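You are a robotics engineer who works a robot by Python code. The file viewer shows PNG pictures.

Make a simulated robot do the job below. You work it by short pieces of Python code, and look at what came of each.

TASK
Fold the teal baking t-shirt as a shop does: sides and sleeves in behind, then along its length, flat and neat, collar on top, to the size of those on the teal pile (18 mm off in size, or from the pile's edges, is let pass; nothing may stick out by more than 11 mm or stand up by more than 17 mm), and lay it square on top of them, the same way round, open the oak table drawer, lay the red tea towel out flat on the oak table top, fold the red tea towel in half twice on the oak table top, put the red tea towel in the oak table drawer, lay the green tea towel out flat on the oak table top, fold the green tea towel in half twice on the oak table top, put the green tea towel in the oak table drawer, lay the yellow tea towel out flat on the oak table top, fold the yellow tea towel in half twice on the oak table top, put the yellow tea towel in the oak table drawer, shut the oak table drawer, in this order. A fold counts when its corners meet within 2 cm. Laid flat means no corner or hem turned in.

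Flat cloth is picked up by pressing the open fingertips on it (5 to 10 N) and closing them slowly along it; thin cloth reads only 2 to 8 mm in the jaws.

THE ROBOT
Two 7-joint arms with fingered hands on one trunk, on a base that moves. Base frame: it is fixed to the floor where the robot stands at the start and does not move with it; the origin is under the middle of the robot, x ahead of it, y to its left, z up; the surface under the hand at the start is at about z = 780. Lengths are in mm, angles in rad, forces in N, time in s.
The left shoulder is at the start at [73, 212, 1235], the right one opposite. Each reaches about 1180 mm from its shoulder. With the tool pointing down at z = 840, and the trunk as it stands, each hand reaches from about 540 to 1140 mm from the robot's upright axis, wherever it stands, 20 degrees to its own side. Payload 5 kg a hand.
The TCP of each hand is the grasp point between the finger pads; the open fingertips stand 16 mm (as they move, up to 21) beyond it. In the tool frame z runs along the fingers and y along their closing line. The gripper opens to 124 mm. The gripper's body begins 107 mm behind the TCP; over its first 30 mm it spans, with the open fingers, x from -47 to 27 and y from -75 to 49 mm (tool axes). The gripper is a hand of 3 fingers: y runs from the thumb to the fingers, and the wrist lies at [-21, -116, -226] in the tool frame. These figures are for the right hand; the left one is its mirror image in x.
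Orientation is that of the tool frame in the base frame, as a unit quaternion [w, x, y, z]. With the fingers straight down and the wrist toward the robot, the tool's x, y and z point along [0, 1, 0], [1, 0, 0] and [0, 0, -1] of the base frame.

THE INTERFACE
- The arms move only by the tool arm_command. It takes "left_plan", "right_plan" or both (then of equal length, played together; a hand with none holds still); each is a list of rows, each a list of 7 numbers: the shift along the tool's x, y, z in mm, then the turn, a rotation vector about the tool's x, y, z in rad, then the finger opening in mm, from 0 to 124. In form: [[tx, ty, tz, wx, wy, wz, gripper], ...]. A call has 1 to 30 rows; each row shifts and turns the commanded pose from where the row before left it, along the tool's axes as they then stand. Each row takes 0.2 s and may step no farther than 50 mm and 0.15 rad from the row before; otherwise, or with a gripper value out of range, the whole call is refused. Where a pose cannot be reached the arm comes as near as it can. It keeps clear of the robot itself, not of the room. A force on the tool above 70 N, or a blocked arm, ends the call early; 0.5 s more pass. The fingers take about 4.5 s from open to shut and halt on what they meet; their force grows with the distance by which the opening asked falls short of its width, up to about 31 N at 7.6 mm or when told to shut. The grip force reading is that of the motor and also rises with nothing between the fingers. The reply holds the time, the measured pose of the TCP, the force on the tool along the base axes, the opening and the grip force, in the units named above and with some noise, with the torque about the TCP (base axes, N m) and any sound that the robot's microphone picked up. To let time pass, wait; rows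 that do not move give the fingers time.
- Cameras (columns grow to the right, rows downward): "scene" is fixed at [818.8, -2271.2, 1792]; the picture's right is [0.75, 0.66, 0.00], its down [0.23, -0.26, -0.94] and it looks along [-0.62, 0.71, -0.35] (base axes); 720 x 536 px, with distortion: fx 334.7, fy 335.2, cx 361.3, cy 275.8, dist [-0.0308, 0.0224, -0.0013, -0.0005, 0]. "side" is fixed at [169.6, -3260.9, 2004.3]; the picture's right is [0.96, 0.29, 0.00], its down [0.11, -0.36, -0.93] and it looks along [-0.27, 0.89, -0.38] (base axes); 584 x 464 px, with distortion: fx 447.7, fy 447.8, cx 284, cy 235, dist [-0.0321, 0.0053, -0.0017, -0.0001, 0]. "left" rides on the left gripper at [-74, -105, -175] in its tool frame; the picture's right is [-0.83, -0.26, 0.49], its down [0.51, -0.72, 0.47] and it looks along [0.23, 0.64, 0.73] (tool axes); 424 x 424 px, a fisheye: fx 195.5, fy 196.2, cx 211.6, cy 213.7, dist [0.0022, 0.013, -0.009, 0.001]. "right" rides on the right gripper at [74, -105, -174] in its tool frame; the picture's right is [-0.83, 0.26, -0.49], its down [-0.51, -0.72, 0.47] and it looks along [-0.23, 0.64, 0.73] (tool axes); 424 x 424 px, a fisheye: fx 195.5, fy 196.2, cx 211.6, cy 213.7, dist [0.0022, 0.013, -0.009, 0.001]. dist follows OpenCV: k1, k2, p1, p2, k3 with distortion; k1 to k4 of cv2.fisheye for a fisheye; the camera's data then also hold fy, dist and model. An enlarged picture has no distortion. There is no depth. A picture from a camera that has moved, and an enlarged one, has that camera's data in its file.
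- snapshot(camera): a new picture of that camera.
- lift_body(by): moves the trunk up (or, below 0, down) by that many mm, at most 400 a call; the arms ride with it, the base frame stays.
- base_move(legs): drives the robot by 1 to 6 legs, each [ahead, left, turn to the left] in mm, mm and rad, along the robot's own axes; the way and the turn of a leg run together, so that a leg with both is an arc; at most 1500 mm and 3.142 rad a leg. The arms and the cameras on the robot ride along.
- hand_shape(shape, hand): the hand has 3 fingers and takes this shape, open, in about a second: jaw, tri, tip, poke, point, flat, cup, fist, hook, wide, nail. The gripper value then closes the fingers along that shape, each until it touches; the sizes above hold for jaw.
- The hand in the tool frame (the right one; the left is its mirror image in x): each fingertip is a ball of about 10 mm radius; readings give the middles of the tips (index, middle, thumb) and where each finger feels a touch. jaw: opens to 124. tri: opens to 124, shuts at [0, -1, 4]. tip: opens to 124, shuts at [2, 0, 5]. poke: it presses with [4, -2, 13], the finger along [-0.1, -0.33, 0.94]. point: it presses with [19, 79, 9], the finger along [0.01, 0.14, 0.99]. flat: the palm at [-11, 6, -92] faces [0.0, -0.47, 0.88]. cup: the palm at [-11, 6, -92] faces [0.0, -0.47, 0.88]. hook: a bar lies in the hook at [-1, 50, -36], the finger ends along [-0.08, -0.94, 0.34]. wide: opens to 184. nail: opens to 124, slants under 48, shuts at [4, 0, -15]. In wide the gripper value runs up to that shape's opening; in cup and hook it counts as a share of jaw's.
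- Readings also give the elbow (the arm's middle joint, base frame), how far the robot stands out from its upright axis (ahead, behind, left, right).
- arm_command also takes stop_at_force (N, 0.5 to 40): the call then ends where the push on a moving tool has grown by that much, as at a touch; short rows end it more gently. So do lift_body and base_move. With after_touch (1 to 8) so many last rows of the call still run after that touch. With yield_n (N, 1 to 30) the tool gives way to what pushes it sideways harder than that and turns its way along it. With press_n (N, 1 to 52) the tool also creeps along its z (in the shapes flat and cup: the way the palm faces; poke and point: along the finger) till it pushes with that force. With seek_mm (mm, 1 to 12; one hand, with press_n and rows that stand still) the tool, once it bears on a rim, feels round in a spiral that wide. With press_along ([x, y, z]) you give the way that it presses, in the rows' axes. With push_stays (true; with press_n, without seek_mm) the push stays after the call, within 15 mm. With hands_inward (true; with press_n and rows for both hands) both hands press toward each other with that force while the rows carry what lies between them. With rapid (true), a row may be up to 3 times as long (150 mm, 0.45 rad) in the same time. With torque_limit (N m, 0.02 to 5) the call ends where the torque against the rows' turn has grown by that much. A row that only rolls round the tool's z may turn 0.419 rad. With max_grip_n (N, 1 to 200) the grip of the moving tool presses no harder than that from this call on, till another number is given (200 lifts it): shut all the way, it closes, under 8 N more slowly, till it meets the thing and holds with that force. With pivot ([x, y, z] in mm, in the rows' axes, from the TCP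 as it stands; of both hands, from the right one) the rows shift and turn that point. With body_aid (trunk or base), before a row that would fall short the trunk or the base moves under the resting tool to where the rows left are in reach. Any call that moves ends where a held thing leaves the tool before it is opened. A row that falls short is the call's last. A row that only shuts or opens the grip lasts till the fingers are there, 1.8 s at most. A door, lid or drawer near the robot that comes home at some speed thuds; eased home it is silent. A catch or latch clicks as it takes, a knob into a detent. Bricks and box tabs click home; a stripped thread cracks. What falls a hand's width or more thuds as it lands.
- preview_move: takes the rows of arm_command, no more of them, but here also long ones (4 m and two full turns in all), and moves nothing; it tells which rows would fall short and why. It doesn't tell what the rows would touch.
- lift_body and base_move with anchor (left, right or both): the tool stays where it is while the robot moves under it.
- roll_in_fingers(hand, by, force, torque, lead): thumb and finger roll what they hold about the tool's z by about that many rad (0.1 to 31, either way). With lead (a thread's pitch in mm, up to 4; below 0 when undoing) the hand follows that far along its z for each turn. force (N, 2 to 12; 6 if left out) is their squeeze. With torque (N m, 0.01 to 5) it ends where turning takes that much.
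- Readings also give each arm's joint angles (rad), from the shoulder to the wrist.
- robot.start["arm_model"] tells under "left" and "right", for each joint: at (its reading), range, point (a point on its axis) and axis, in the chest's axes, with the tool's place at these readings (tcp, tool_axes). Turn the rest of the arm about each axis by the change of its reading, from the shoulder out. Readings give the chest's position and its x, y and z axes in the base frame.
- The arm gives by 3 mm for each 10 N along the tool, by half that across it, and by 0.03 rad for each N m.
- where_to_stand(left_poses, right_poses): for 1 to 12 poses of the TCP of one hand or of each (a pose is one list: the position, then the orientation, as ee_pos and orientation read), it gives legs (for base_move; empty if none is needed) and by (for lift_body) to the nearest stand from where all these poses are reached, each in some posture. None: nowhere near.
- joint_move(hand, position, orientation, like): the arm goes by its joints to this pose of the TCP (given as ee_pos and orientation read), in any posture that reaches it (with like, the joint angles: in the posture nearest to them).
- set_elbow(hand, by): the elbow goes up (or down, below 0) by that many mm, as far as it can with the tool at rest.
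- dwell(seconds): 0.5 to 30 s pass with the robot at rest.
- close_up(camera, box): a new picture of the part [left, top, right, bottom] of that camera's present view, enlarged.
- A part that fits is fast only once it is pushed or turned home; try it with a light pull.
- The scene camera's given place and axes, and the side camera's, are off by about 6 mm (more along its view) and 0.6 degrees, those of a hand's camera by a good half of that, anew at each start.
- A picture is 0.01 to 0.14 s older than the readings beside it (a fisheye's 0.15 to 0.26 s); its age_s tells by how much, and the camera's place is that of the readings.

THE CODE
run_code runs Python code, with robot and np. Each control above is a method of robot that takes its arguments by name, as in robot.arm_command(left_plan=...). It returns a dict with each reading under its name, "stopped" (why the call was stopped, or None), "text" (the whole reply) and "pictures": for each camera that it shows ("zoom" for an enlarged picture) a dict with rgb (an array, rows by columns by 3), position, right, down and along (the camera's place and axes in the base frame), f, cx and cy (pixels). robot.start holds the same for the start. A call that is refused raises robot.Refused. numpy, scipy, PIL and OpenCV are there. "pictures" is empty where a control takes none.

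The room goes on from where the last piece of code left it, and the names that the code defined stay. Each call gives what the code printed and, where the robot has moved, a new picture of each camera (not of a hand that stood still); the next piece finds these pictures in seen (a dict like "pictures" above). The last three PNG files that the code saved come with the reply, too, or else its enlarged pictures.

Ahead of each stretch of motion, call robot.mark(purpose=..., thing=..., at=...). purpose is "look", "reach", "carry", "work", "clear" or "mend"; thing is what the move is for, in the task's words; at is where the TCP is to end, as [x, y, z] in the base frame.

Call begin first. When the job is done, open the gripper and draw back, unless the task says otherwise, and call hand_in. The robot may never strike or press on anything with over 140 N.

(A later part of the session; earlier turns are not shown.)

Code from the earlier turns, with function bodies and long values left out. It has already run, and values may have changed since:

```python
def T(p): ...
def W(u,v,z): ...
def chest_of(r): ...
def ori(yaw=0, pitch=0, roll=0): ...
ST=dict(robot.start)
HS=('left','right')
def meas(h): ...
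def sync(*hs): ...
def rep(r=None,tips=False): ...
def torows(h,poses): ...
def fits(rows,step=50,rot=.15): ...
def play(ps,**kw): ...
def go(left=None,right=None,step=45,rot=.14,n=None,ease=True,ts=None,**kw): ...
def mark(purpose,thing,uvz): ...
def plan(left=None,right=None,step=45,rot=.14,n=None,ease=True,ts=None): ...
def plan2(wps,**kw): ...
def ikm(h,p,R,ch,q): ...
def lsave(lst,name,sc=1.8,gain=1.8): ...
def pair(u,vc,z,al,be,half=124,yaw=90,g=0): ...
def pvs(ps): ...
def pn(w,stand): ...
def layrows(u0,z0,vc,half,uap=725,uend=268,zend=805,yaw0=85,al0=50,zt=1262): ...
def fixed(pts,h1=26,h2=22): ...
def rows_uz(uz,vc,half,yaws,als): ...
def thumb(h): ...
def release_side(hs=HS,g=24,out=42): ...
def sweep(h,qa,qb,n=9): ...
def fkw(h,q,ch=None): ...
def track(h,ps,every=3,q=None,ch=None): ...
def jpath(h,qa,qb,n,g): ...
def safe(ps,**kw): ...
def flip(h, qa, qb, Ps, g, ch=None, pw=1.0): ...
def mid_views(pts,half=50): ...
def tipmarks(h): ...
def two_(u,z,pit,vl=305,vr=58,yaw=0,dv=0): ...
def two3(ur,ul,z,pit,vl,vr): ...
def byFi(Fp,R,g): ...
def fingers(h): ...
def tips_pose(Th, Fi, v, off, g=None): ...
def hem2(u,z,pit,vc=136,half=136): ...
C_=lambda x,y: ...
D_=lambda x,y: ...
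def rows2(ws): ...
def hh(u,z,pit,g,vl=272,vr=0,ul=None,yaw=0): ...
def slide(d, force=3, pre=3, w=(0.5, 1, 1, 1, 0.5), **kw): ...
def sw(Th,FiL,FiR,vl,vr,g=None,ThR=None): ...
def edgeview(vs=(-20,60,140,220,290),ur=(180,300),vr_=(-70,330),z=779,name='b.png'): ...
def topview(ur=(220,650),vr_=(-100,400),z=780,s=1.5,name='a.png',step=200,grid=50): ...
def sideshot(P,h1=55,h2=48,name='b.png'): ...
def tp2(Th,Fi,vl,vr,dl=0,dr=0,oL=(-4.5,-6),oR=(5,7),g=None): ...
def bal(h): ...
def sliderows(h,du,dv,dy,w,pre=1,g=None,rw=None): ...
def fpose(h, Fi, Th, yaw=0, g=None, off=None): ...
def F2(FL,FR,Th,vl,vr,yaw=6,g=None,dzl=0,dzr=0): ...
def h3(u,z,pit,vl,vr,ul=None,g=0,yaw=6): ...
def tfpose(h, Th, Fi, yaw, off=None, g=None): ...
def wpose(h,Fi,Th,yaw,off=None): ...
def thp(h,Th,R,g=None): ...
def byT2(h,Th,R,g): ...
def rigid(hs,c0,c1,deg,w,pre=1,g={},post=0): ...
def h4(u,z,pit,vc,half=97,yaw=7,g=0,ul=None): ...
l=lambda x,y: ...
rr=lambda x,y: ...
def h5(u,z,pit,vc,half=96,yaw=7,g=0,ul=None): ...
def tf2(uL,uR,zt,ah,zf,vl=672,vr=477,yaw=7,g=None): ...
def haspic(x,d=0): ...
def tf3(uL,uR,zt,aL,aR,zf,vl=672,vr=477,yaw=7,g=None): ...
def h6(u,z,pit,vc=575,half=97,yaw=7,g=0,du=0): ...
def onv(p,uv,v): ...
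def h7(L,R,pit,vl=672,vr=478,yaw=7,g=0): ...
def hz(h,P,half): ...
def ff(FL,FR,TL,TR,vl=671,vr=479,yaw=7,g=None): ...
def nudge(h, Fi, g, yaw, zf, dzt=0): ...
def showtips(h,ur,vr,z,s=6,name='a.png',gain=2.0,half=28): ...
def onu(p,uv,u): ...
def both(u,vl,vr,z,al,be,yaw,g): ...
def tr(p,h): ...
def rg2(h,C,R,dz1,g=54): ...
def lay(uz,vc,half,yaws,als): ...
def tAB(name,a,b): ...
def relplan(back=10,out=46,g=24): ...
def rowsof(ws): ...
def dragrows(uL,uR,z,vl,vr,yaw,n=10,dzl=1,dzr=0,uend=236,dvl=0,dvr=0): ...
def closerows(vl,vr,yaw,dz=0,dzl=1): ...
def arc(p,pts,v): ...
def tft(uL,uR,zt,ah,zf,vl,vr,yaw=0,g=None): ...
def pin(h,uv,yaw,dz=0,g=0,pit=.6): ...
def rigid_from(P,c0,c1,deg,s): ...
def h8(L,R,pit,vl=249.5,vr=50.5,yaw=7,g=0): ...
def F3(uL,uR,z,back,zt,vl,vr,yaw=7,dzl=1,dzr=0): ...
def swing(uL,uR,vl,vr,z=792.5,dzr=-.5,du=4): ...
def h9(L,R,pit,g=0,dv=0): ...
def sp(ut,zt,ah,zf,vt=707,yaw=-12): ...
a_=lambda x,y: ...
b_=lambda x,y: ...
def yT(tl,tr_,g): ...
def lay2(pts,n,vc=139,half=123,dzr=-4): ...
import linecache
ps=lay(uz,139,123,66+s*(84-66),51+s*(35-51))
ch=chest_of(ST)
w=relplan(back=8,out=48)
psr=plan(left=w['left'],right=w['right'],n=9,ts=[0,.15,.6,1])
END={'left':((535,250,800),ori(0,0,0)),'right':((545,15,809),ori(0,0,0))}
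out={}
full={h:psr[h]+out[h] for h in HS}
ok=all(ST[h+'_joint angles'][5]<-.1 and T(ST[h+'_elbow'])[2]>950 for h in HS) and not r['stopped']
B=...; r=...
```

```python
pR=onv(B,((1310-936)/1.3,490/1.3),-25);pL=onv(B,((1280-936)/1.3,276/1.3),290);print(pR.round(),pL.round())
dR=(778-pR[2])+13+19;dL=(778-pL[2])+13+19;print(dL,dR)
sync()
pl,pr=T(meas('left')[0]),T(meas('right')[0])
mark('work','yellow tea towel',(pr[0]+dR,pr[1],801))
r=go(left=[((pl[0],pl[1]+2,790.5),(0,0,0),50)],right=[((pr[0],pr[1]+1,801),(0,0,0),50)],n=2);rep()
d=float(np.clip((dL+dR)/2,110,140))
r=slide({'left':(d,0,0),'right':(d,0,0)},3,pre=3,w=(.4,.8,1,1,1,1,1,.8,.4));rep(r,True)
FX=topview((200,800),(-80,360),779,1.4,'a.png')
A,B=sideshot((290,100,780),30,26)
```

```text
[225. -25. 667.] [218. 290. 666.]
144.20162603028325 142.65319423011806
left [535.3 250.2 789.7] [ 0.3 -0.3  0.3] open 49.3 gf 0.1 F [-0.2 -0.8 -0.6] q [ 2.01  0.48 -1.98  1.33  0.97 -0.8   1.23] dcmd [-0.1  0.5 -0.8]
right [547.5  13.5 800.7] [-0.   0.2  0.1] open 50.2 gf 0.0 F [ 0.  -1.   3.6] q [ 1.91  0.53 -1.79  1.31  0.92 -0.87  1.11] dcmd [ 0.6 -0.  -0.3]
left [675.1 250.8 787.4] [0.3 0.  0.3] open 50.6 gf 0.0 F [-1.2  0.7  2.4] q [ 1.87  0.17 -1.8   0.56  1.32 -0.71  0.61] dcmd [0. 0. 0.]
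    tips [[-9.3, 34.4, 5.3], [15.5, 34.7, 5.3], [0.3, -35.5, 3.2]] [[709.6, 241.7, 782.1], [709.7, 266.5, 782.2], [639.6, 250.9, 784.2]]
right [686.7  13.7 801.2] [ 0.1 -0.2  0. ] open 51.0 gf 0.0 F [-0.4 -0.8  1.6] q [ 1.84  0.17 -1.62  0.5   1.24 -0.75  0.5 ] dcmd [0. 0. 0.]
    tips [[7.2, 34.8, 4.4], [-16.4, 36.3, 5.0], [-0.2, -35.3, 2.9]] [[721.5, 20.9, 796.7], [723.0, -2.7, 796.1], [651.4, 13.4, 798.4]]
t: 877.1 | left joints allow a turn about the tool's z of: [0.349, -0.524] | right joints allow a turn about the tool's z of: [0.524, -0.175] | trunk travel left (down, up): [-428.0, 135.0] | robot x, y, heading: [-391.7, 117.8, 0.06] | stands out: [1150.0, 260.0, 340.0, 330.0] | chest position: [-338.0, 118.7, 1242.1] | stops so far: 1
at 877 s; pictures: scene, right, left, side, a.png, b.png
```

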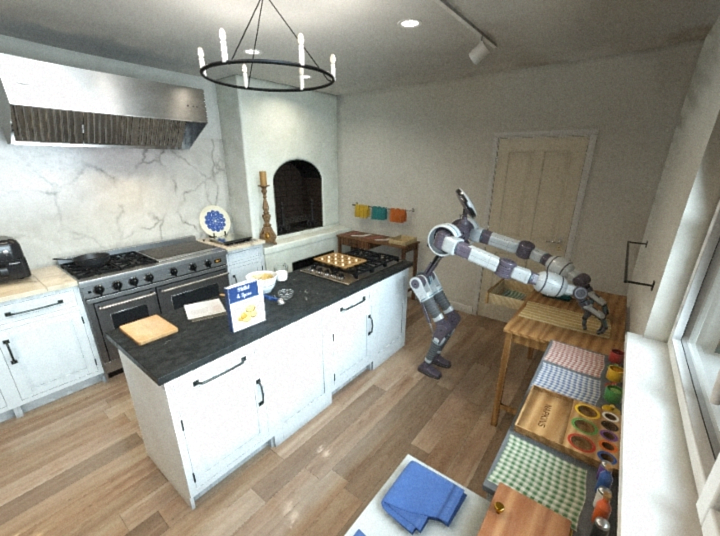

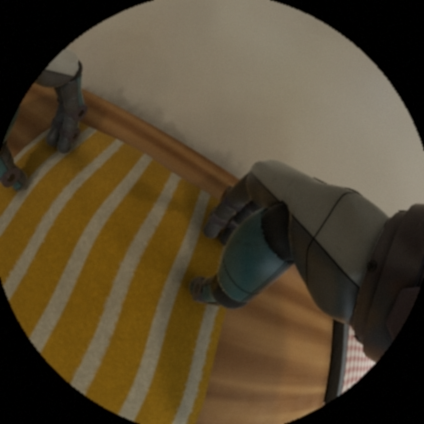

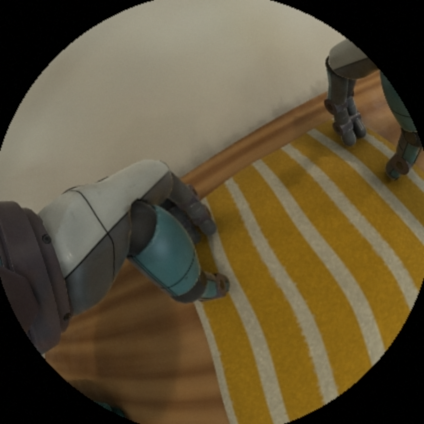

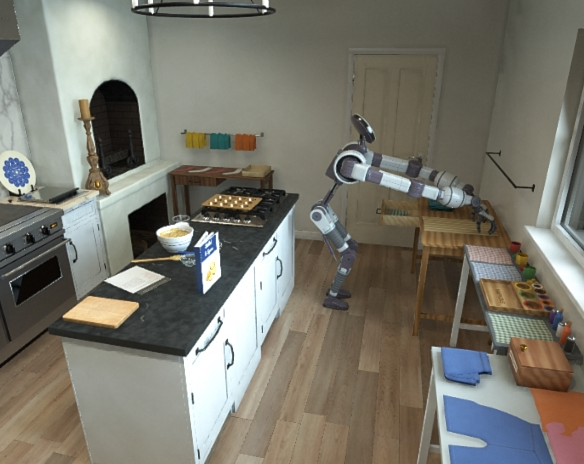

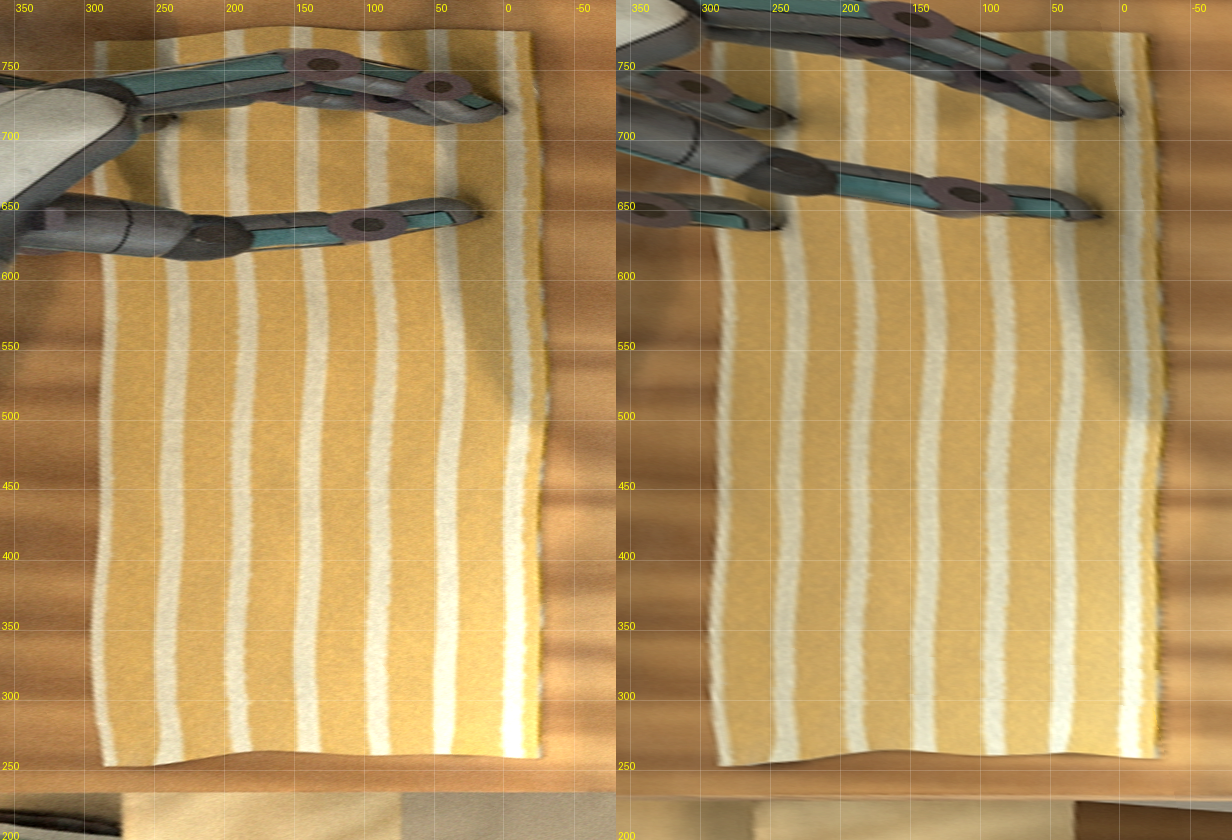

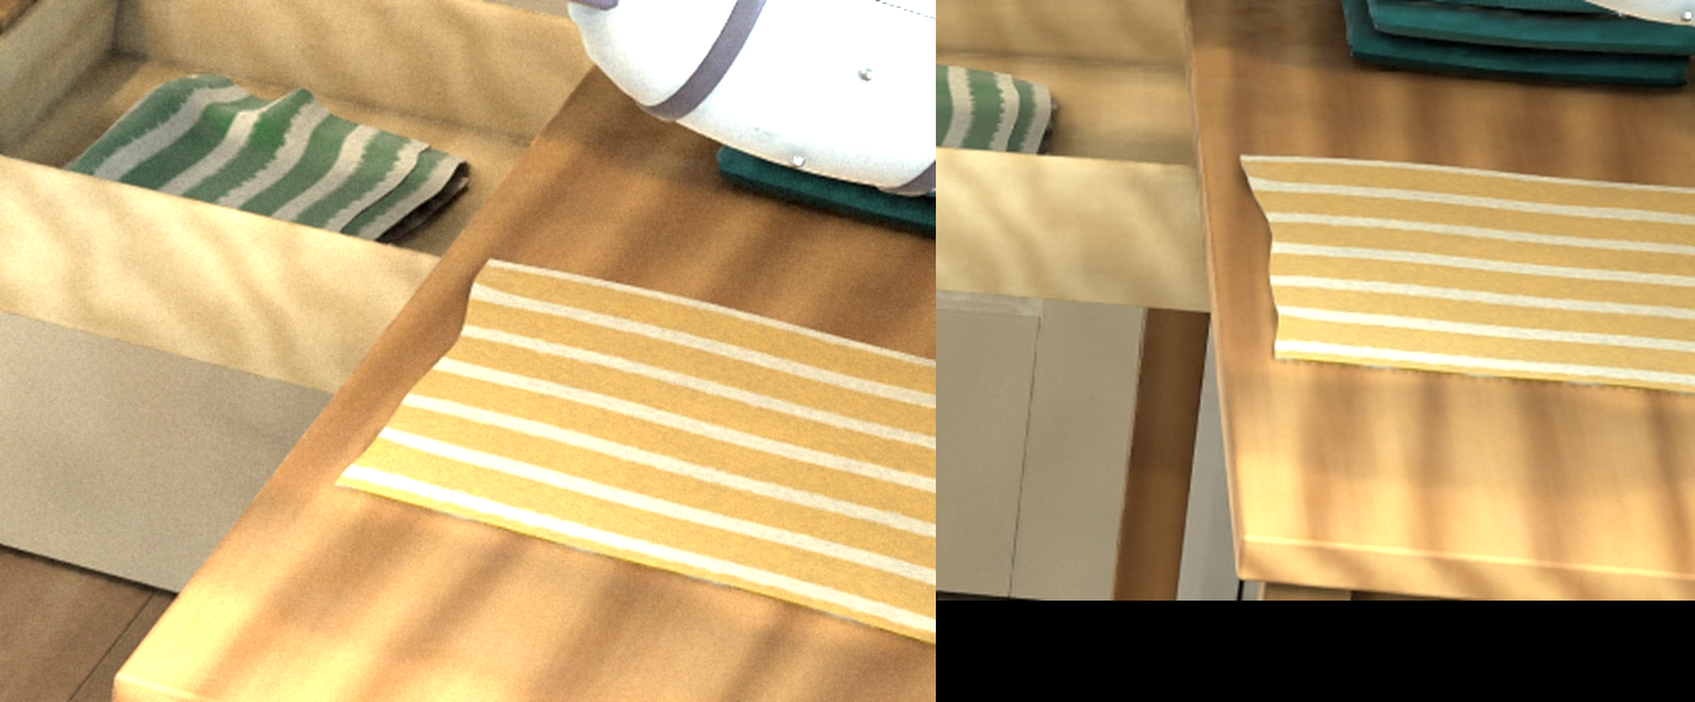

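```python
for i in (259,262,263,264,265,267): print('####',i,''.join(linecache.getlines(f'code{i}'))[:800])
sync()
vl,vr=265,-1
pre=F2((284,787.5),(289,787.5),(215,760),vl,vr,yaw=0,dzl=34,dzr=34)
wps=[dict(left=((660,251,822),(0,1,0),50),right=((671,13,833),(0,1,0),50)),dict(left=((430,262,848),(0,12,0),52),right=((440,3,857),(0,12,0),54)),pre]
ps=plan2(wps,n=16,ts=[0,.16,.58,1])
mark('reach','yellow tea towel',pre['right'][0])
r=safe(ps);rep(r)
FX=topview((200,800),(-80,360),779,1.4,'a.png')
```

```text
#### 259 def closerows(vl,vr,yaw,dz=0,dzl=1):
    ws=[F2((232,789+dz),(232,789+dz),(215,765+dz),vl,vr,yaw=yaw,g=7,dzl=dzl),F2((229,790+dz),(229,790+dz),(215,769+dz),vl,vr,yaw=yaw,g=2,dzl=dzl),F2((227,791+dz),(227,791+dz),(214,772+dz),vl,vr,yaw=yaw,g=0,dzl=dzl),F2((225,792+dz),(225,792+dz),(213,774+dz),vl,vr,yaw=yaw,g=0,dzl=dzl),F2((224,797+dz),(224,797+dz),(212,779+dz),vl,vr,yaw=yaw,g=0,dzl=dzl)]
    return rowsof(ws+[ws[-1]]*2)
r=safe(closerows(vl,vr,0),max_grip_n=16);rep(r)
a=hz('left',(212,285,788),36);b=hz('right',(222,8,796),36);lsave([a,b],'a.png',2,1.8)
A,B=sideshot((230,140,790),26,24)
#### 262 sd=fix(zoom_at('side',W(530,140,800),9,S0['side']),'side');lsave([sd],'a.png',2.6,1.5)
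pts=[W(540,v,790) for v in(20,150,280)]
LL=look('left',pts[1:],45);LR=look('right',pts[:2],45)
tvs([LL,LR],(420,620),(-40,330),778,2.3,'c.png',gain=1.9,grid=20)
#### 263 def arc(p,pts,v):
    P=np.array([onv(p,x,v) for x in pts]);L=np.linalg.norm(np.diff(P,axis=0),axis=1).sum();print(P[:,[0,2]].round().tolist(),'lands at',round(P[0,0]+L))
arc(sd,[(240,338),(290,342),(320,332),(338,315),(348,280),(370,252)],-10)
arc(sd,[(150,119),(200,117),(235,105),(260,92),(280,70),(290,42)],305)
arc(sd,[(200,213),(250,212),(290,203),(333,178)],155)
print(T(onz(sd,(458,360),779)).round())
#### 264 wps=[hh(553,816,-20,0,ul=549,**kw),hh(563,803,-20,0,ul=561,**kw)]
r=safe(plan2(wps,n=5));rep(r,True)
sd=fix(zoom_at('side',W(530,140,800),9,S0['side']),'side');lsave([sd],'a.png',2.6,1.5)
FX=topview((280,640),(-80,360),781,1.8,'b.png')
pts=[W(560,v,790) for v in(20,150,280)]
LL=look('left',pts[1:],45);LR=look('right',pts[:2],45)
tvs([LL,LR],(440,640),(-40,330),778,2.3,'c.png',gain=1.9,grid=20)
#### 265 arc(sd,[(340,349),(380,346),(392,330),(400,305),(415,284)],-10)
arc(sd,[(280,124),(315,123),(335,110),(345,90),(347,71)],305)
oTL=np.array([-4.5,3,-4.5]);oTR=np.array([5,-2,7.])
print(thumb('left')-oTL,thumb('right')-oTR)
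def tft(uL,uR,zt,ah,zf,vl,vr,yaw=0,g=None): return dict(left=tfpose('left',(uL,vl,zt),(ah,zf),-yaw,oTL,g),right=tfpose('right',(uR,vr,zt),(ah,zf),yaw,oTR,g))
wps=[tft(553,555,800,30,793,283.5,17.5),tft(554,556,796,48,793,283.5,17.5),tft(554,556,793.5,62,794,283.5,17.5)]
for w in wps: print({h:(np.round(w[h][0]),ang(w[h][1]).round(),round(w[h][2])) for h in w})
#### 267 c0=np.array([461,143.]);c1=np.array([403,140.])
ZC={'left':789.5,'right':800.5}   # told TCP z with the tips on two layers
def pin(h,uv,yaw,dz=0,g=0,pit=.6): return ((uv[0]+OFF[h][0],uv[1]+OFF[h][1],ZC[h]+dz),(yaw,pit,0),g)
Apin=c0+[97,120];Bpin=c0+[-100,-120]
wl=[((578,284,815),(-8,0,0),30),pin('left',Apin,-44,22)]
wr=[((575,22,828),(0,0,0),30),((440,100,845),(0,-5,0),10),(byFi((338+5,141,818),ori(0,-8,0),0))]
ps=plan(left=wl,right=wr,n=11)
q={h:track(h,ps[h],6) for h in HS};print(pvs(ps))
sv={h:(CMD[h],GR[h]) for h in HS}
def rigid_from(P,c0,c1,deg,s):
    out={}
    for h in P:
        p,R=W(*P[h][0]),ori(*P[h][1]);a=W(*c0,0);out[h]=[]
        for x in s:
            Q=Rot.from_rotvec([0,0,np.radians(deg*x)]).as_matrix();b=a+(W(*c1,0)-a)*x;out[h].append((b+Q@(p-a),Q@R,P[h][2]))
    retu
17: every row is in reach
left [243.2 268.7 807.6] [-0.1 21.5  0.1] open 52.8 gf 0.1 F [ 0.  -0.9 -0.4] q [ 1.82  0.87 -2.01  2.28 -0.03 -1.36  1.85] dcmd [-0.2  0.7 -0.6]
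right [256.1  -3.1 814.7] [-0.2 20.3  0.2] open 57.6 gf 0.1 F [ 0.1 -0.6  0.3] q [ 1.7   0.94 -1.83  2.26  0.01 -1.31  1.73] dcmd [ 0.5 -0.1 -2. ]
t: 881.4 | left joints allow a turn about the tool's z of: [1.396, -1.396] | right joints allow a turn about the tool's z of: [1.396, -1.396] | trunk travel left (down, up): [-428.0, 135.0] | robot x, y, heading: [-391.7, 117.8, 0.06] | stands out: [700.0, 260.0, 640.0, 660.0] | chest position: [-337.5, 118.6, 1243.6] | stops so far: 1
at 881 s; pictures: scene, right, left, side, a.png
```

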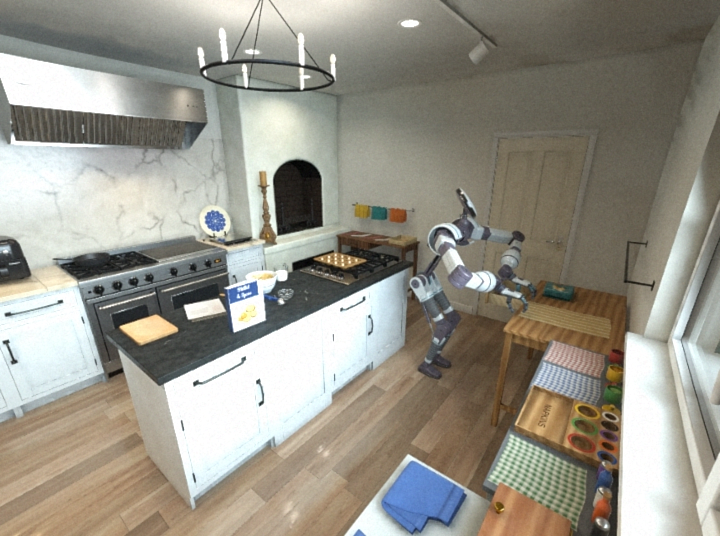

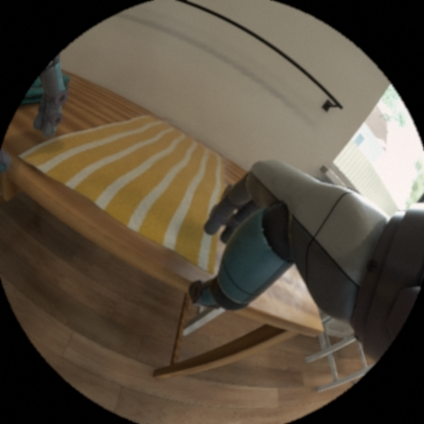

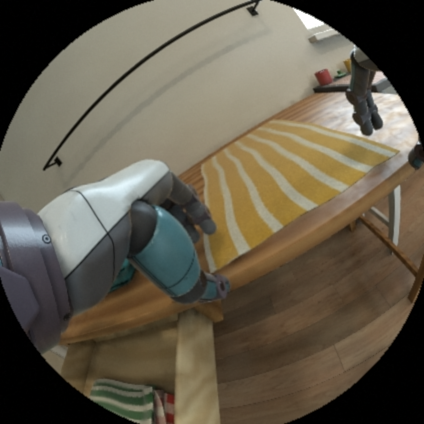

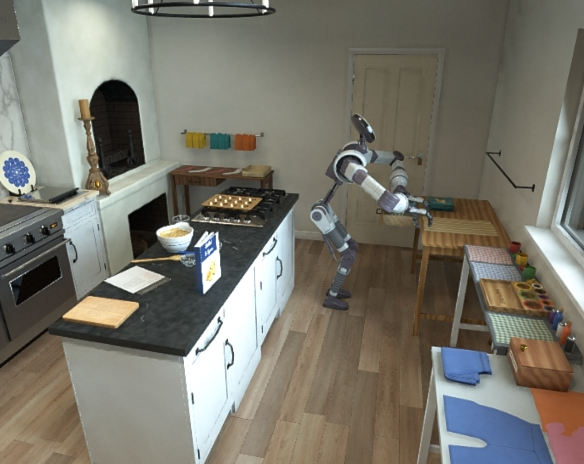

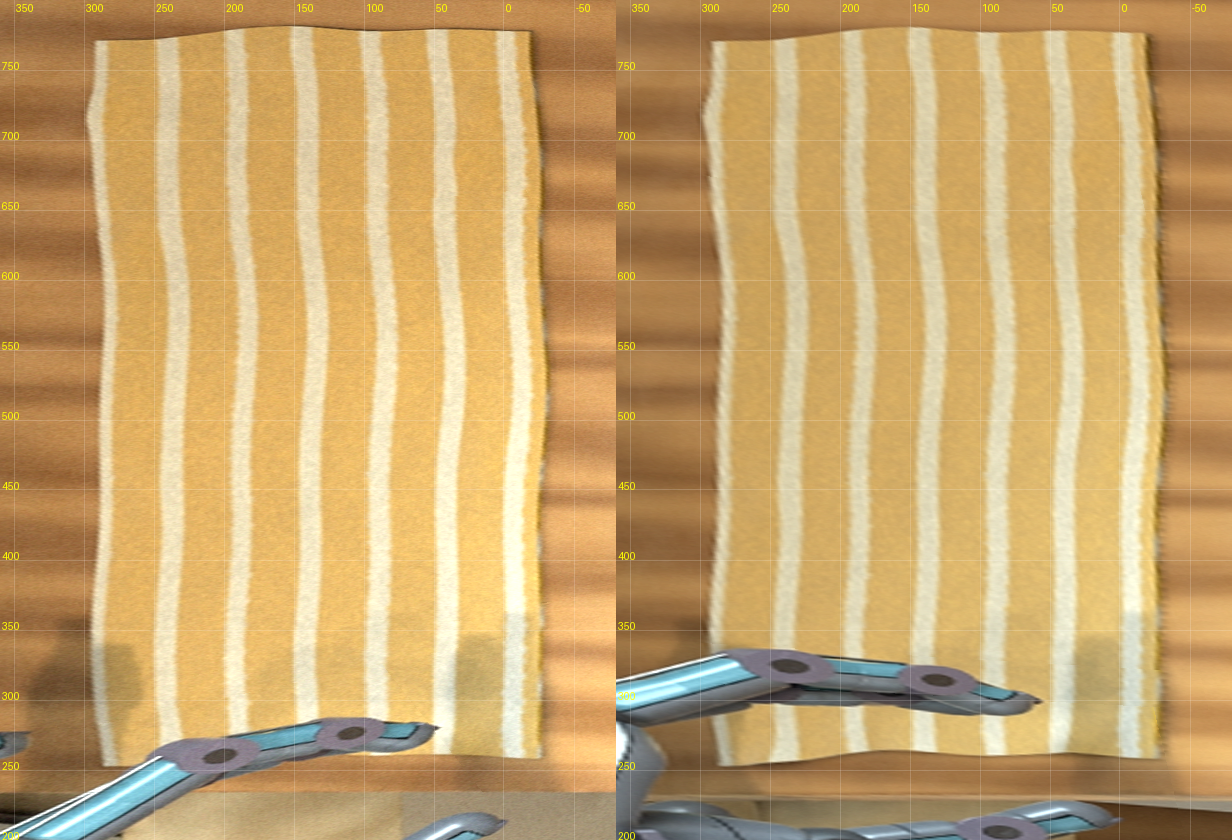

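```python
w0=F2((284,787.5),(289,787.5),(215,760),vl,vr,yaw=0,dzl=1)
mark('reach','yellow tea towel',w0['right'][0])
r=safe(plan2([w0],n=5));rep();print([(fingers(h).round(1),thumb(h).round(1)) for h in HS])
ok=all(1.2<ST[h+'_contact_force'][2]<10 for h in HS);print(ok)
if ok:
    mark('work','yellow tea towel',(228,-3,780))
    r=safe(dragrows(284,289,787.5,vl,vr,0,n=11));rep(r)
    a=hz('left',(222,268,778),36);b=hz('right',(225,0,778),36);lsave([a,b],'a.png',1.8,1.8)
    A,B=sideshot((230,140,790),26,24)
```

```text
5: every row is in reach
left [243.2 268.9 776. ] [-0.2 21.6  0.1] open 53.0 gf 0.1 F [-0.6 -0.4  1.2] q [ 1.78  0.86 -2.03  2.23 -0.08 -1.34  1.88] dcmd [-0.2  0.9  0.8]
right [255.3  -2.8 785. ] [-0.1 20.9  0.1] open 58.2 gf 0.0 F [-1.1 -1.   7.3] q [ 1.65  0.92 -1.84  2.22 -0.06 -1.3   1.75] dcmd [-0.3  0.2  2.3]
[(array([278.6, 272.9, 784.6]), array([210. , 269.1, 759.6])), (array([293.6,  -6.9, 795. ]), array([219.4,  -3.1, 767.7]))]
False
at 883 s; pictures: scene, right, left, side
```

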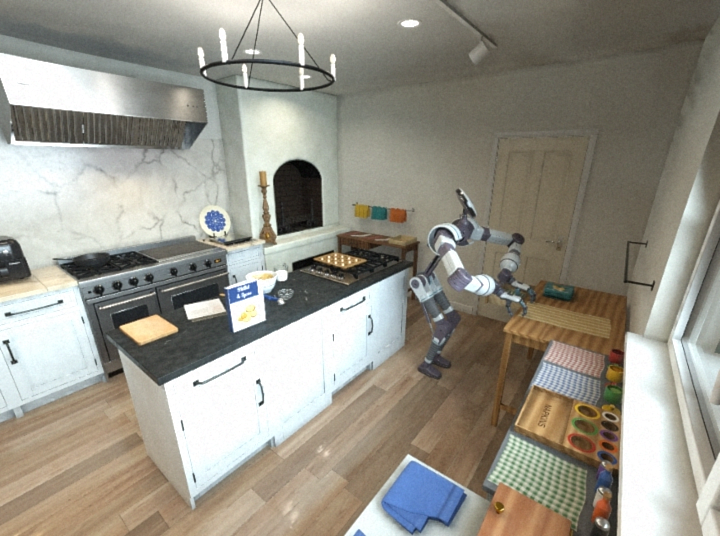

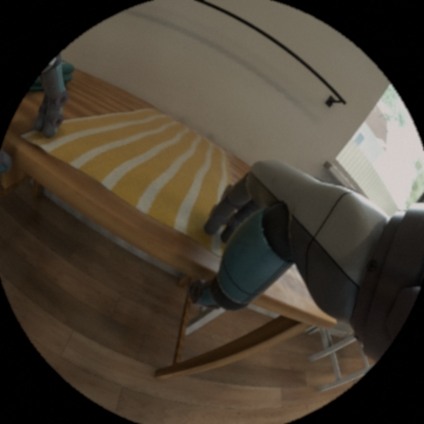

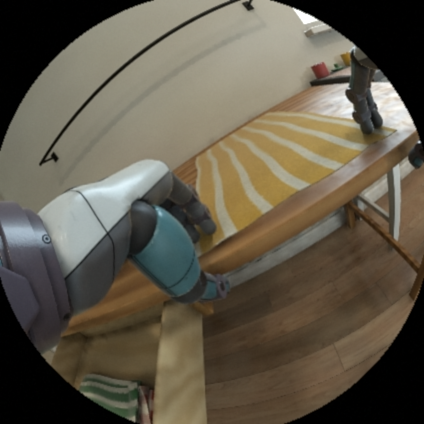

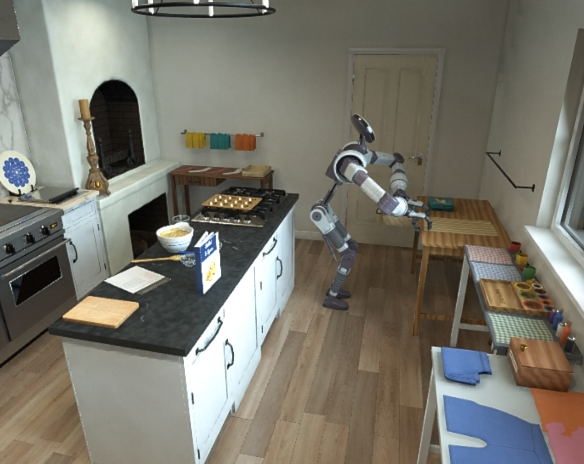

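```python
mark('work','yellow tea towel',(228,-3,780))
r=safe(dragrows(284,289,787.5,vl,vr,0,n=11,dzl=.3,dzr=.6));rep(r)
a=hz('left',(222,268,778),36);b=hz('right',(225,0,778),36);lsave([a,b],'a.png',1.8,1.8)
A,B=sideshot((230,140,790),26,24)
```

```text
11: every row is in reach
left [217.4 268.3 773.8] [-0.6 52.4  0.3] open 17.4 gf 16.0 F [ 1.8 -0.7  3.9] q [ 1.52  0.81 -2.1   2.14 -0.85 -1.64  2.03] dcmd [-0.3  0.3  0.7]
right [226.8  -2.5 782.3] [ 0.1 52.8 -0.1] open 17.0 gf 8.8 F [ 1.  -0.8  5.3] q [ 1.44  0.87 -1.97  2.15 -0.88 -1.57  1.98] dcmd [-0.3  0.5  0.4]
t: 885.6 | left joints allow a turn about the tool's z of: [5.061, -3.142] | right joints allow a turn about the tool's z of: [3.316, -5.061] | trunk travel left (down, up): [-428.0, 135.0] | robot x, y, heading: [-391.7, 117.8, 0.06] | stands out: [640.0, 260.0, 620.0, 640.0] | chest position: [-337.9, 118.8, 1243.3] | stops so far: 1
at 886 s; pictures: scene, right, left, side, a.png, b.png
```

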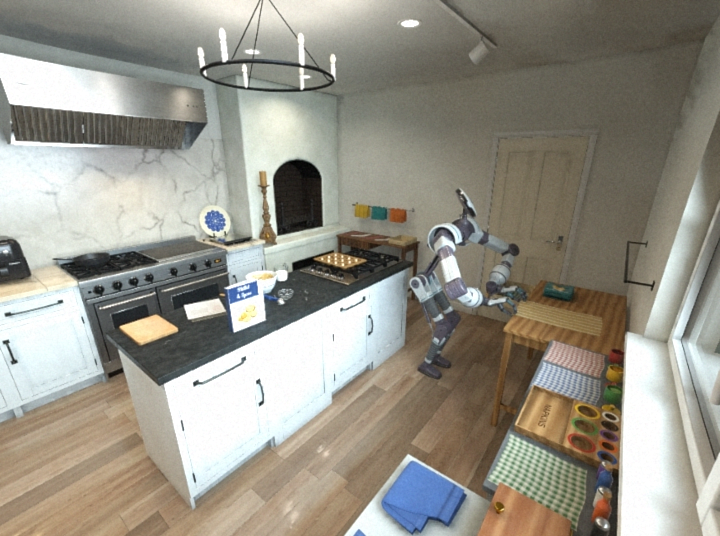

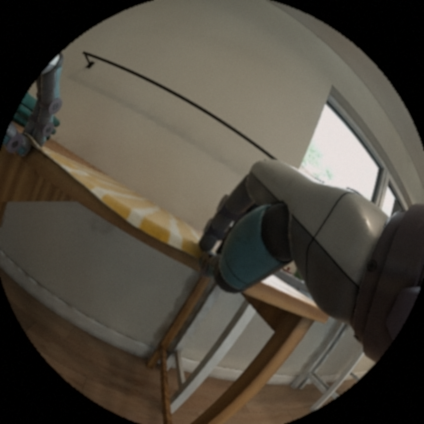

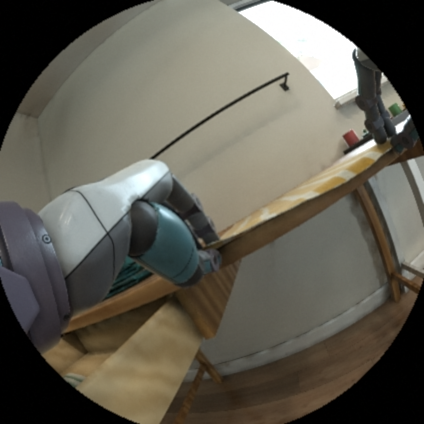

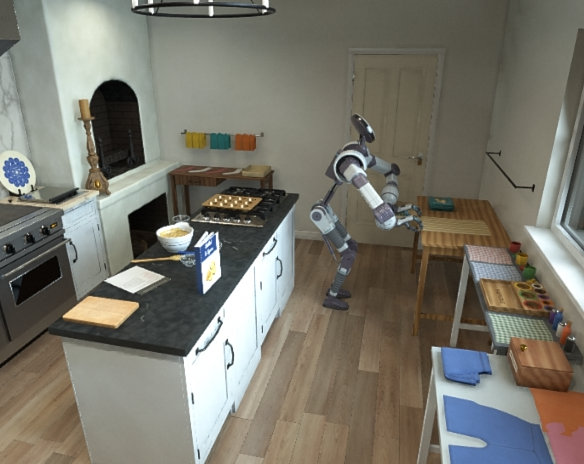

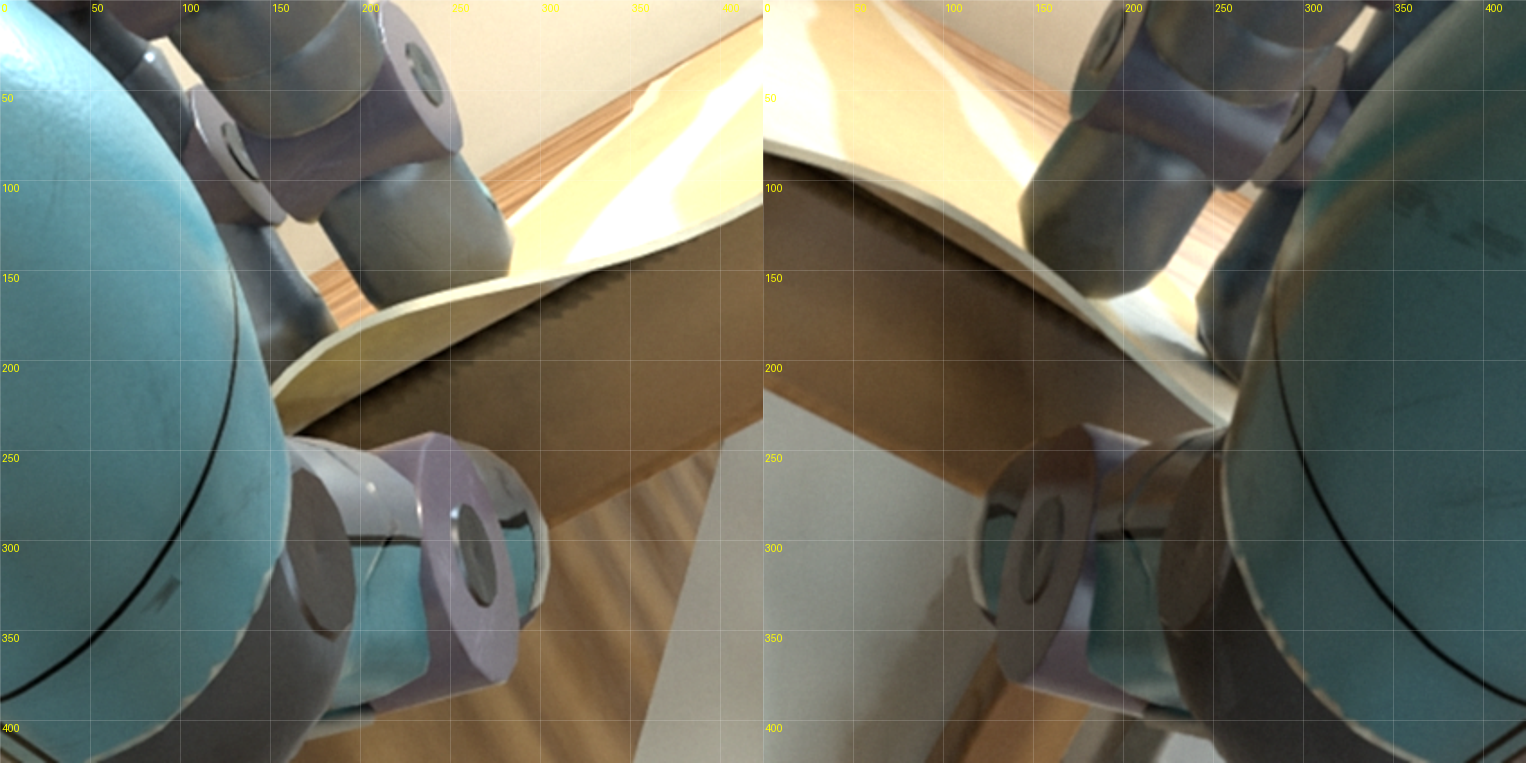

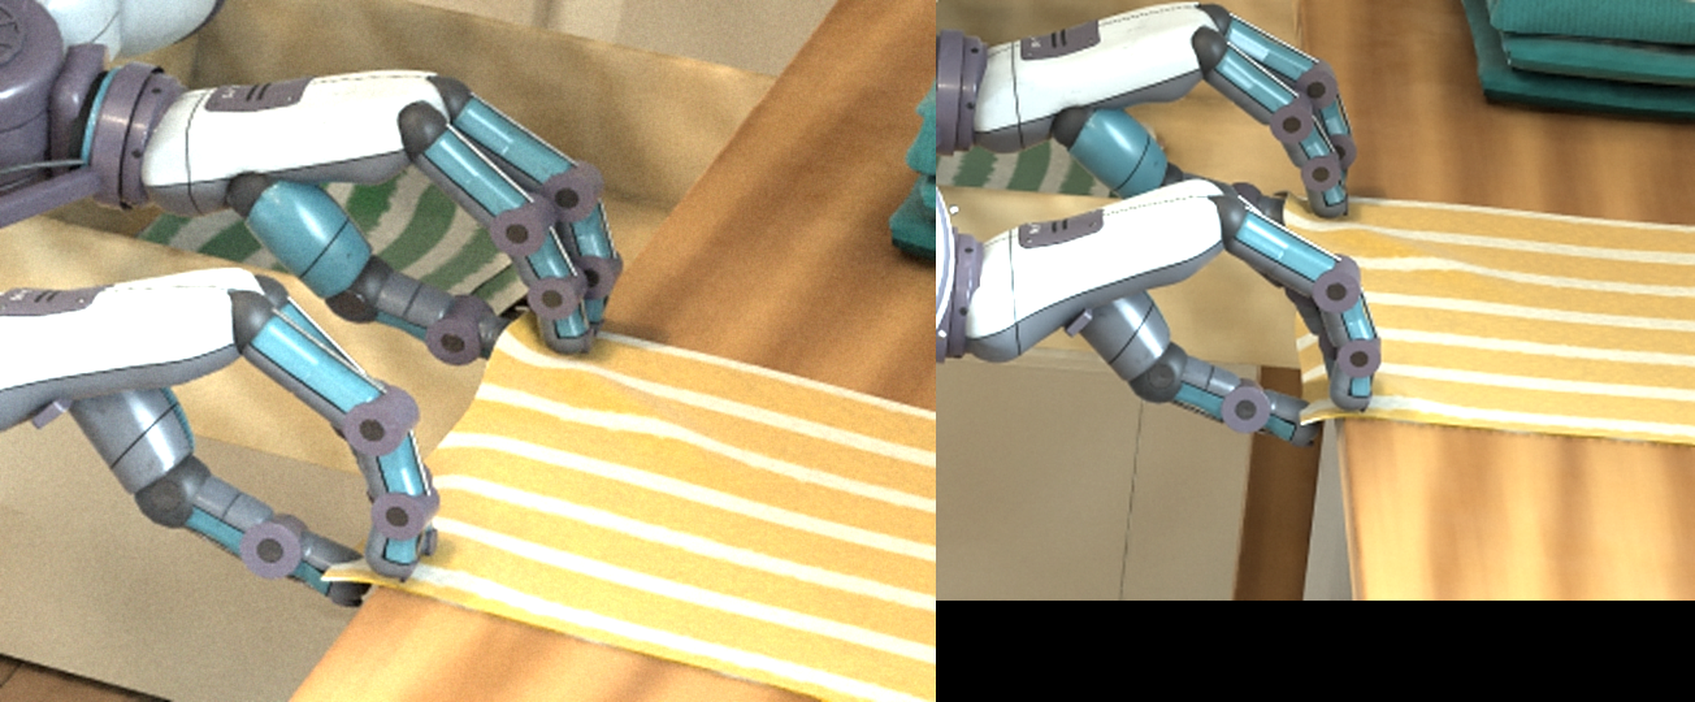

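```python
r=safe(closerows(vl,vr,0,dzl=.6),max_grip_n=16);rep(r,True)
a=hz('left',(212,268,788),36);b=hz('right',(222,-3,796),36);lsave([a,b],'a.png',1.8,1.8)
A,B=sideshot((230,140,790),26,24)
FX=topview((600,780),(-60,340),779,1.9,'c.png',grid=20)
```

```text
7: every row is in reach
left [210.2 269.8 787.2] [-0.1 56.1  0.3] open 6.7 gf 16.5 F [ 0.3 -1.6 -0.4] q [ 1.48  0.82 -2.06  2.15 -0.94 -1.67  2.  ] dcmd [ 0.2  1.8 -0.2]
    tips [[-8.2, 11.3, 4.1], [15.1, 8.3, 2.0], [-0.6, -6.3, 0.5]] [[220.0, 261.6, 794.3], [216.5, 284.9, 793.0], [207.1, 269.2, 781.7]]
right [219.8  -3.3 793.9] [ 0.3 56.1 -0.1] open 6.9 gf 16.5 F [0.  0.7 0.5] q [ 1.42  0.88 -1.97  2.16 -0.95 -1.6   1.98] dcmd [ 0.3 -0.3 -1.4]
    tips [[9.2, 11.7, 4.1], [-15.3, 9.6, 2.0], [0.3, -5.8, 1.2]] [[229.7, 6.0, 801.3], [226.9, -18.5, 800.8], [217.5, -3.0, 788.4]]
t: 888.5 | left_mean force: [0.41, -1.63, -0.29] | right_mean force: [-0.08, 0.49, 0.46] | left joints allow a turn about the tool's z of: [4.887, -3.142] | right joints allow a turn about the tool's z of: [3.316, -4.887] | trunk travel left (down, up): [-428.0, 135.0] | robot x, y, heading: [-391.6, 117.8, 0.06] | stands out: [620.0, 260.0, 630.0, 640.0] | chest position: [-337.1, 118.6, 1242.7] | stops so far: 1
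at 889 s; pictures: scene, right, left, side, a.png, b.png, c.png
```

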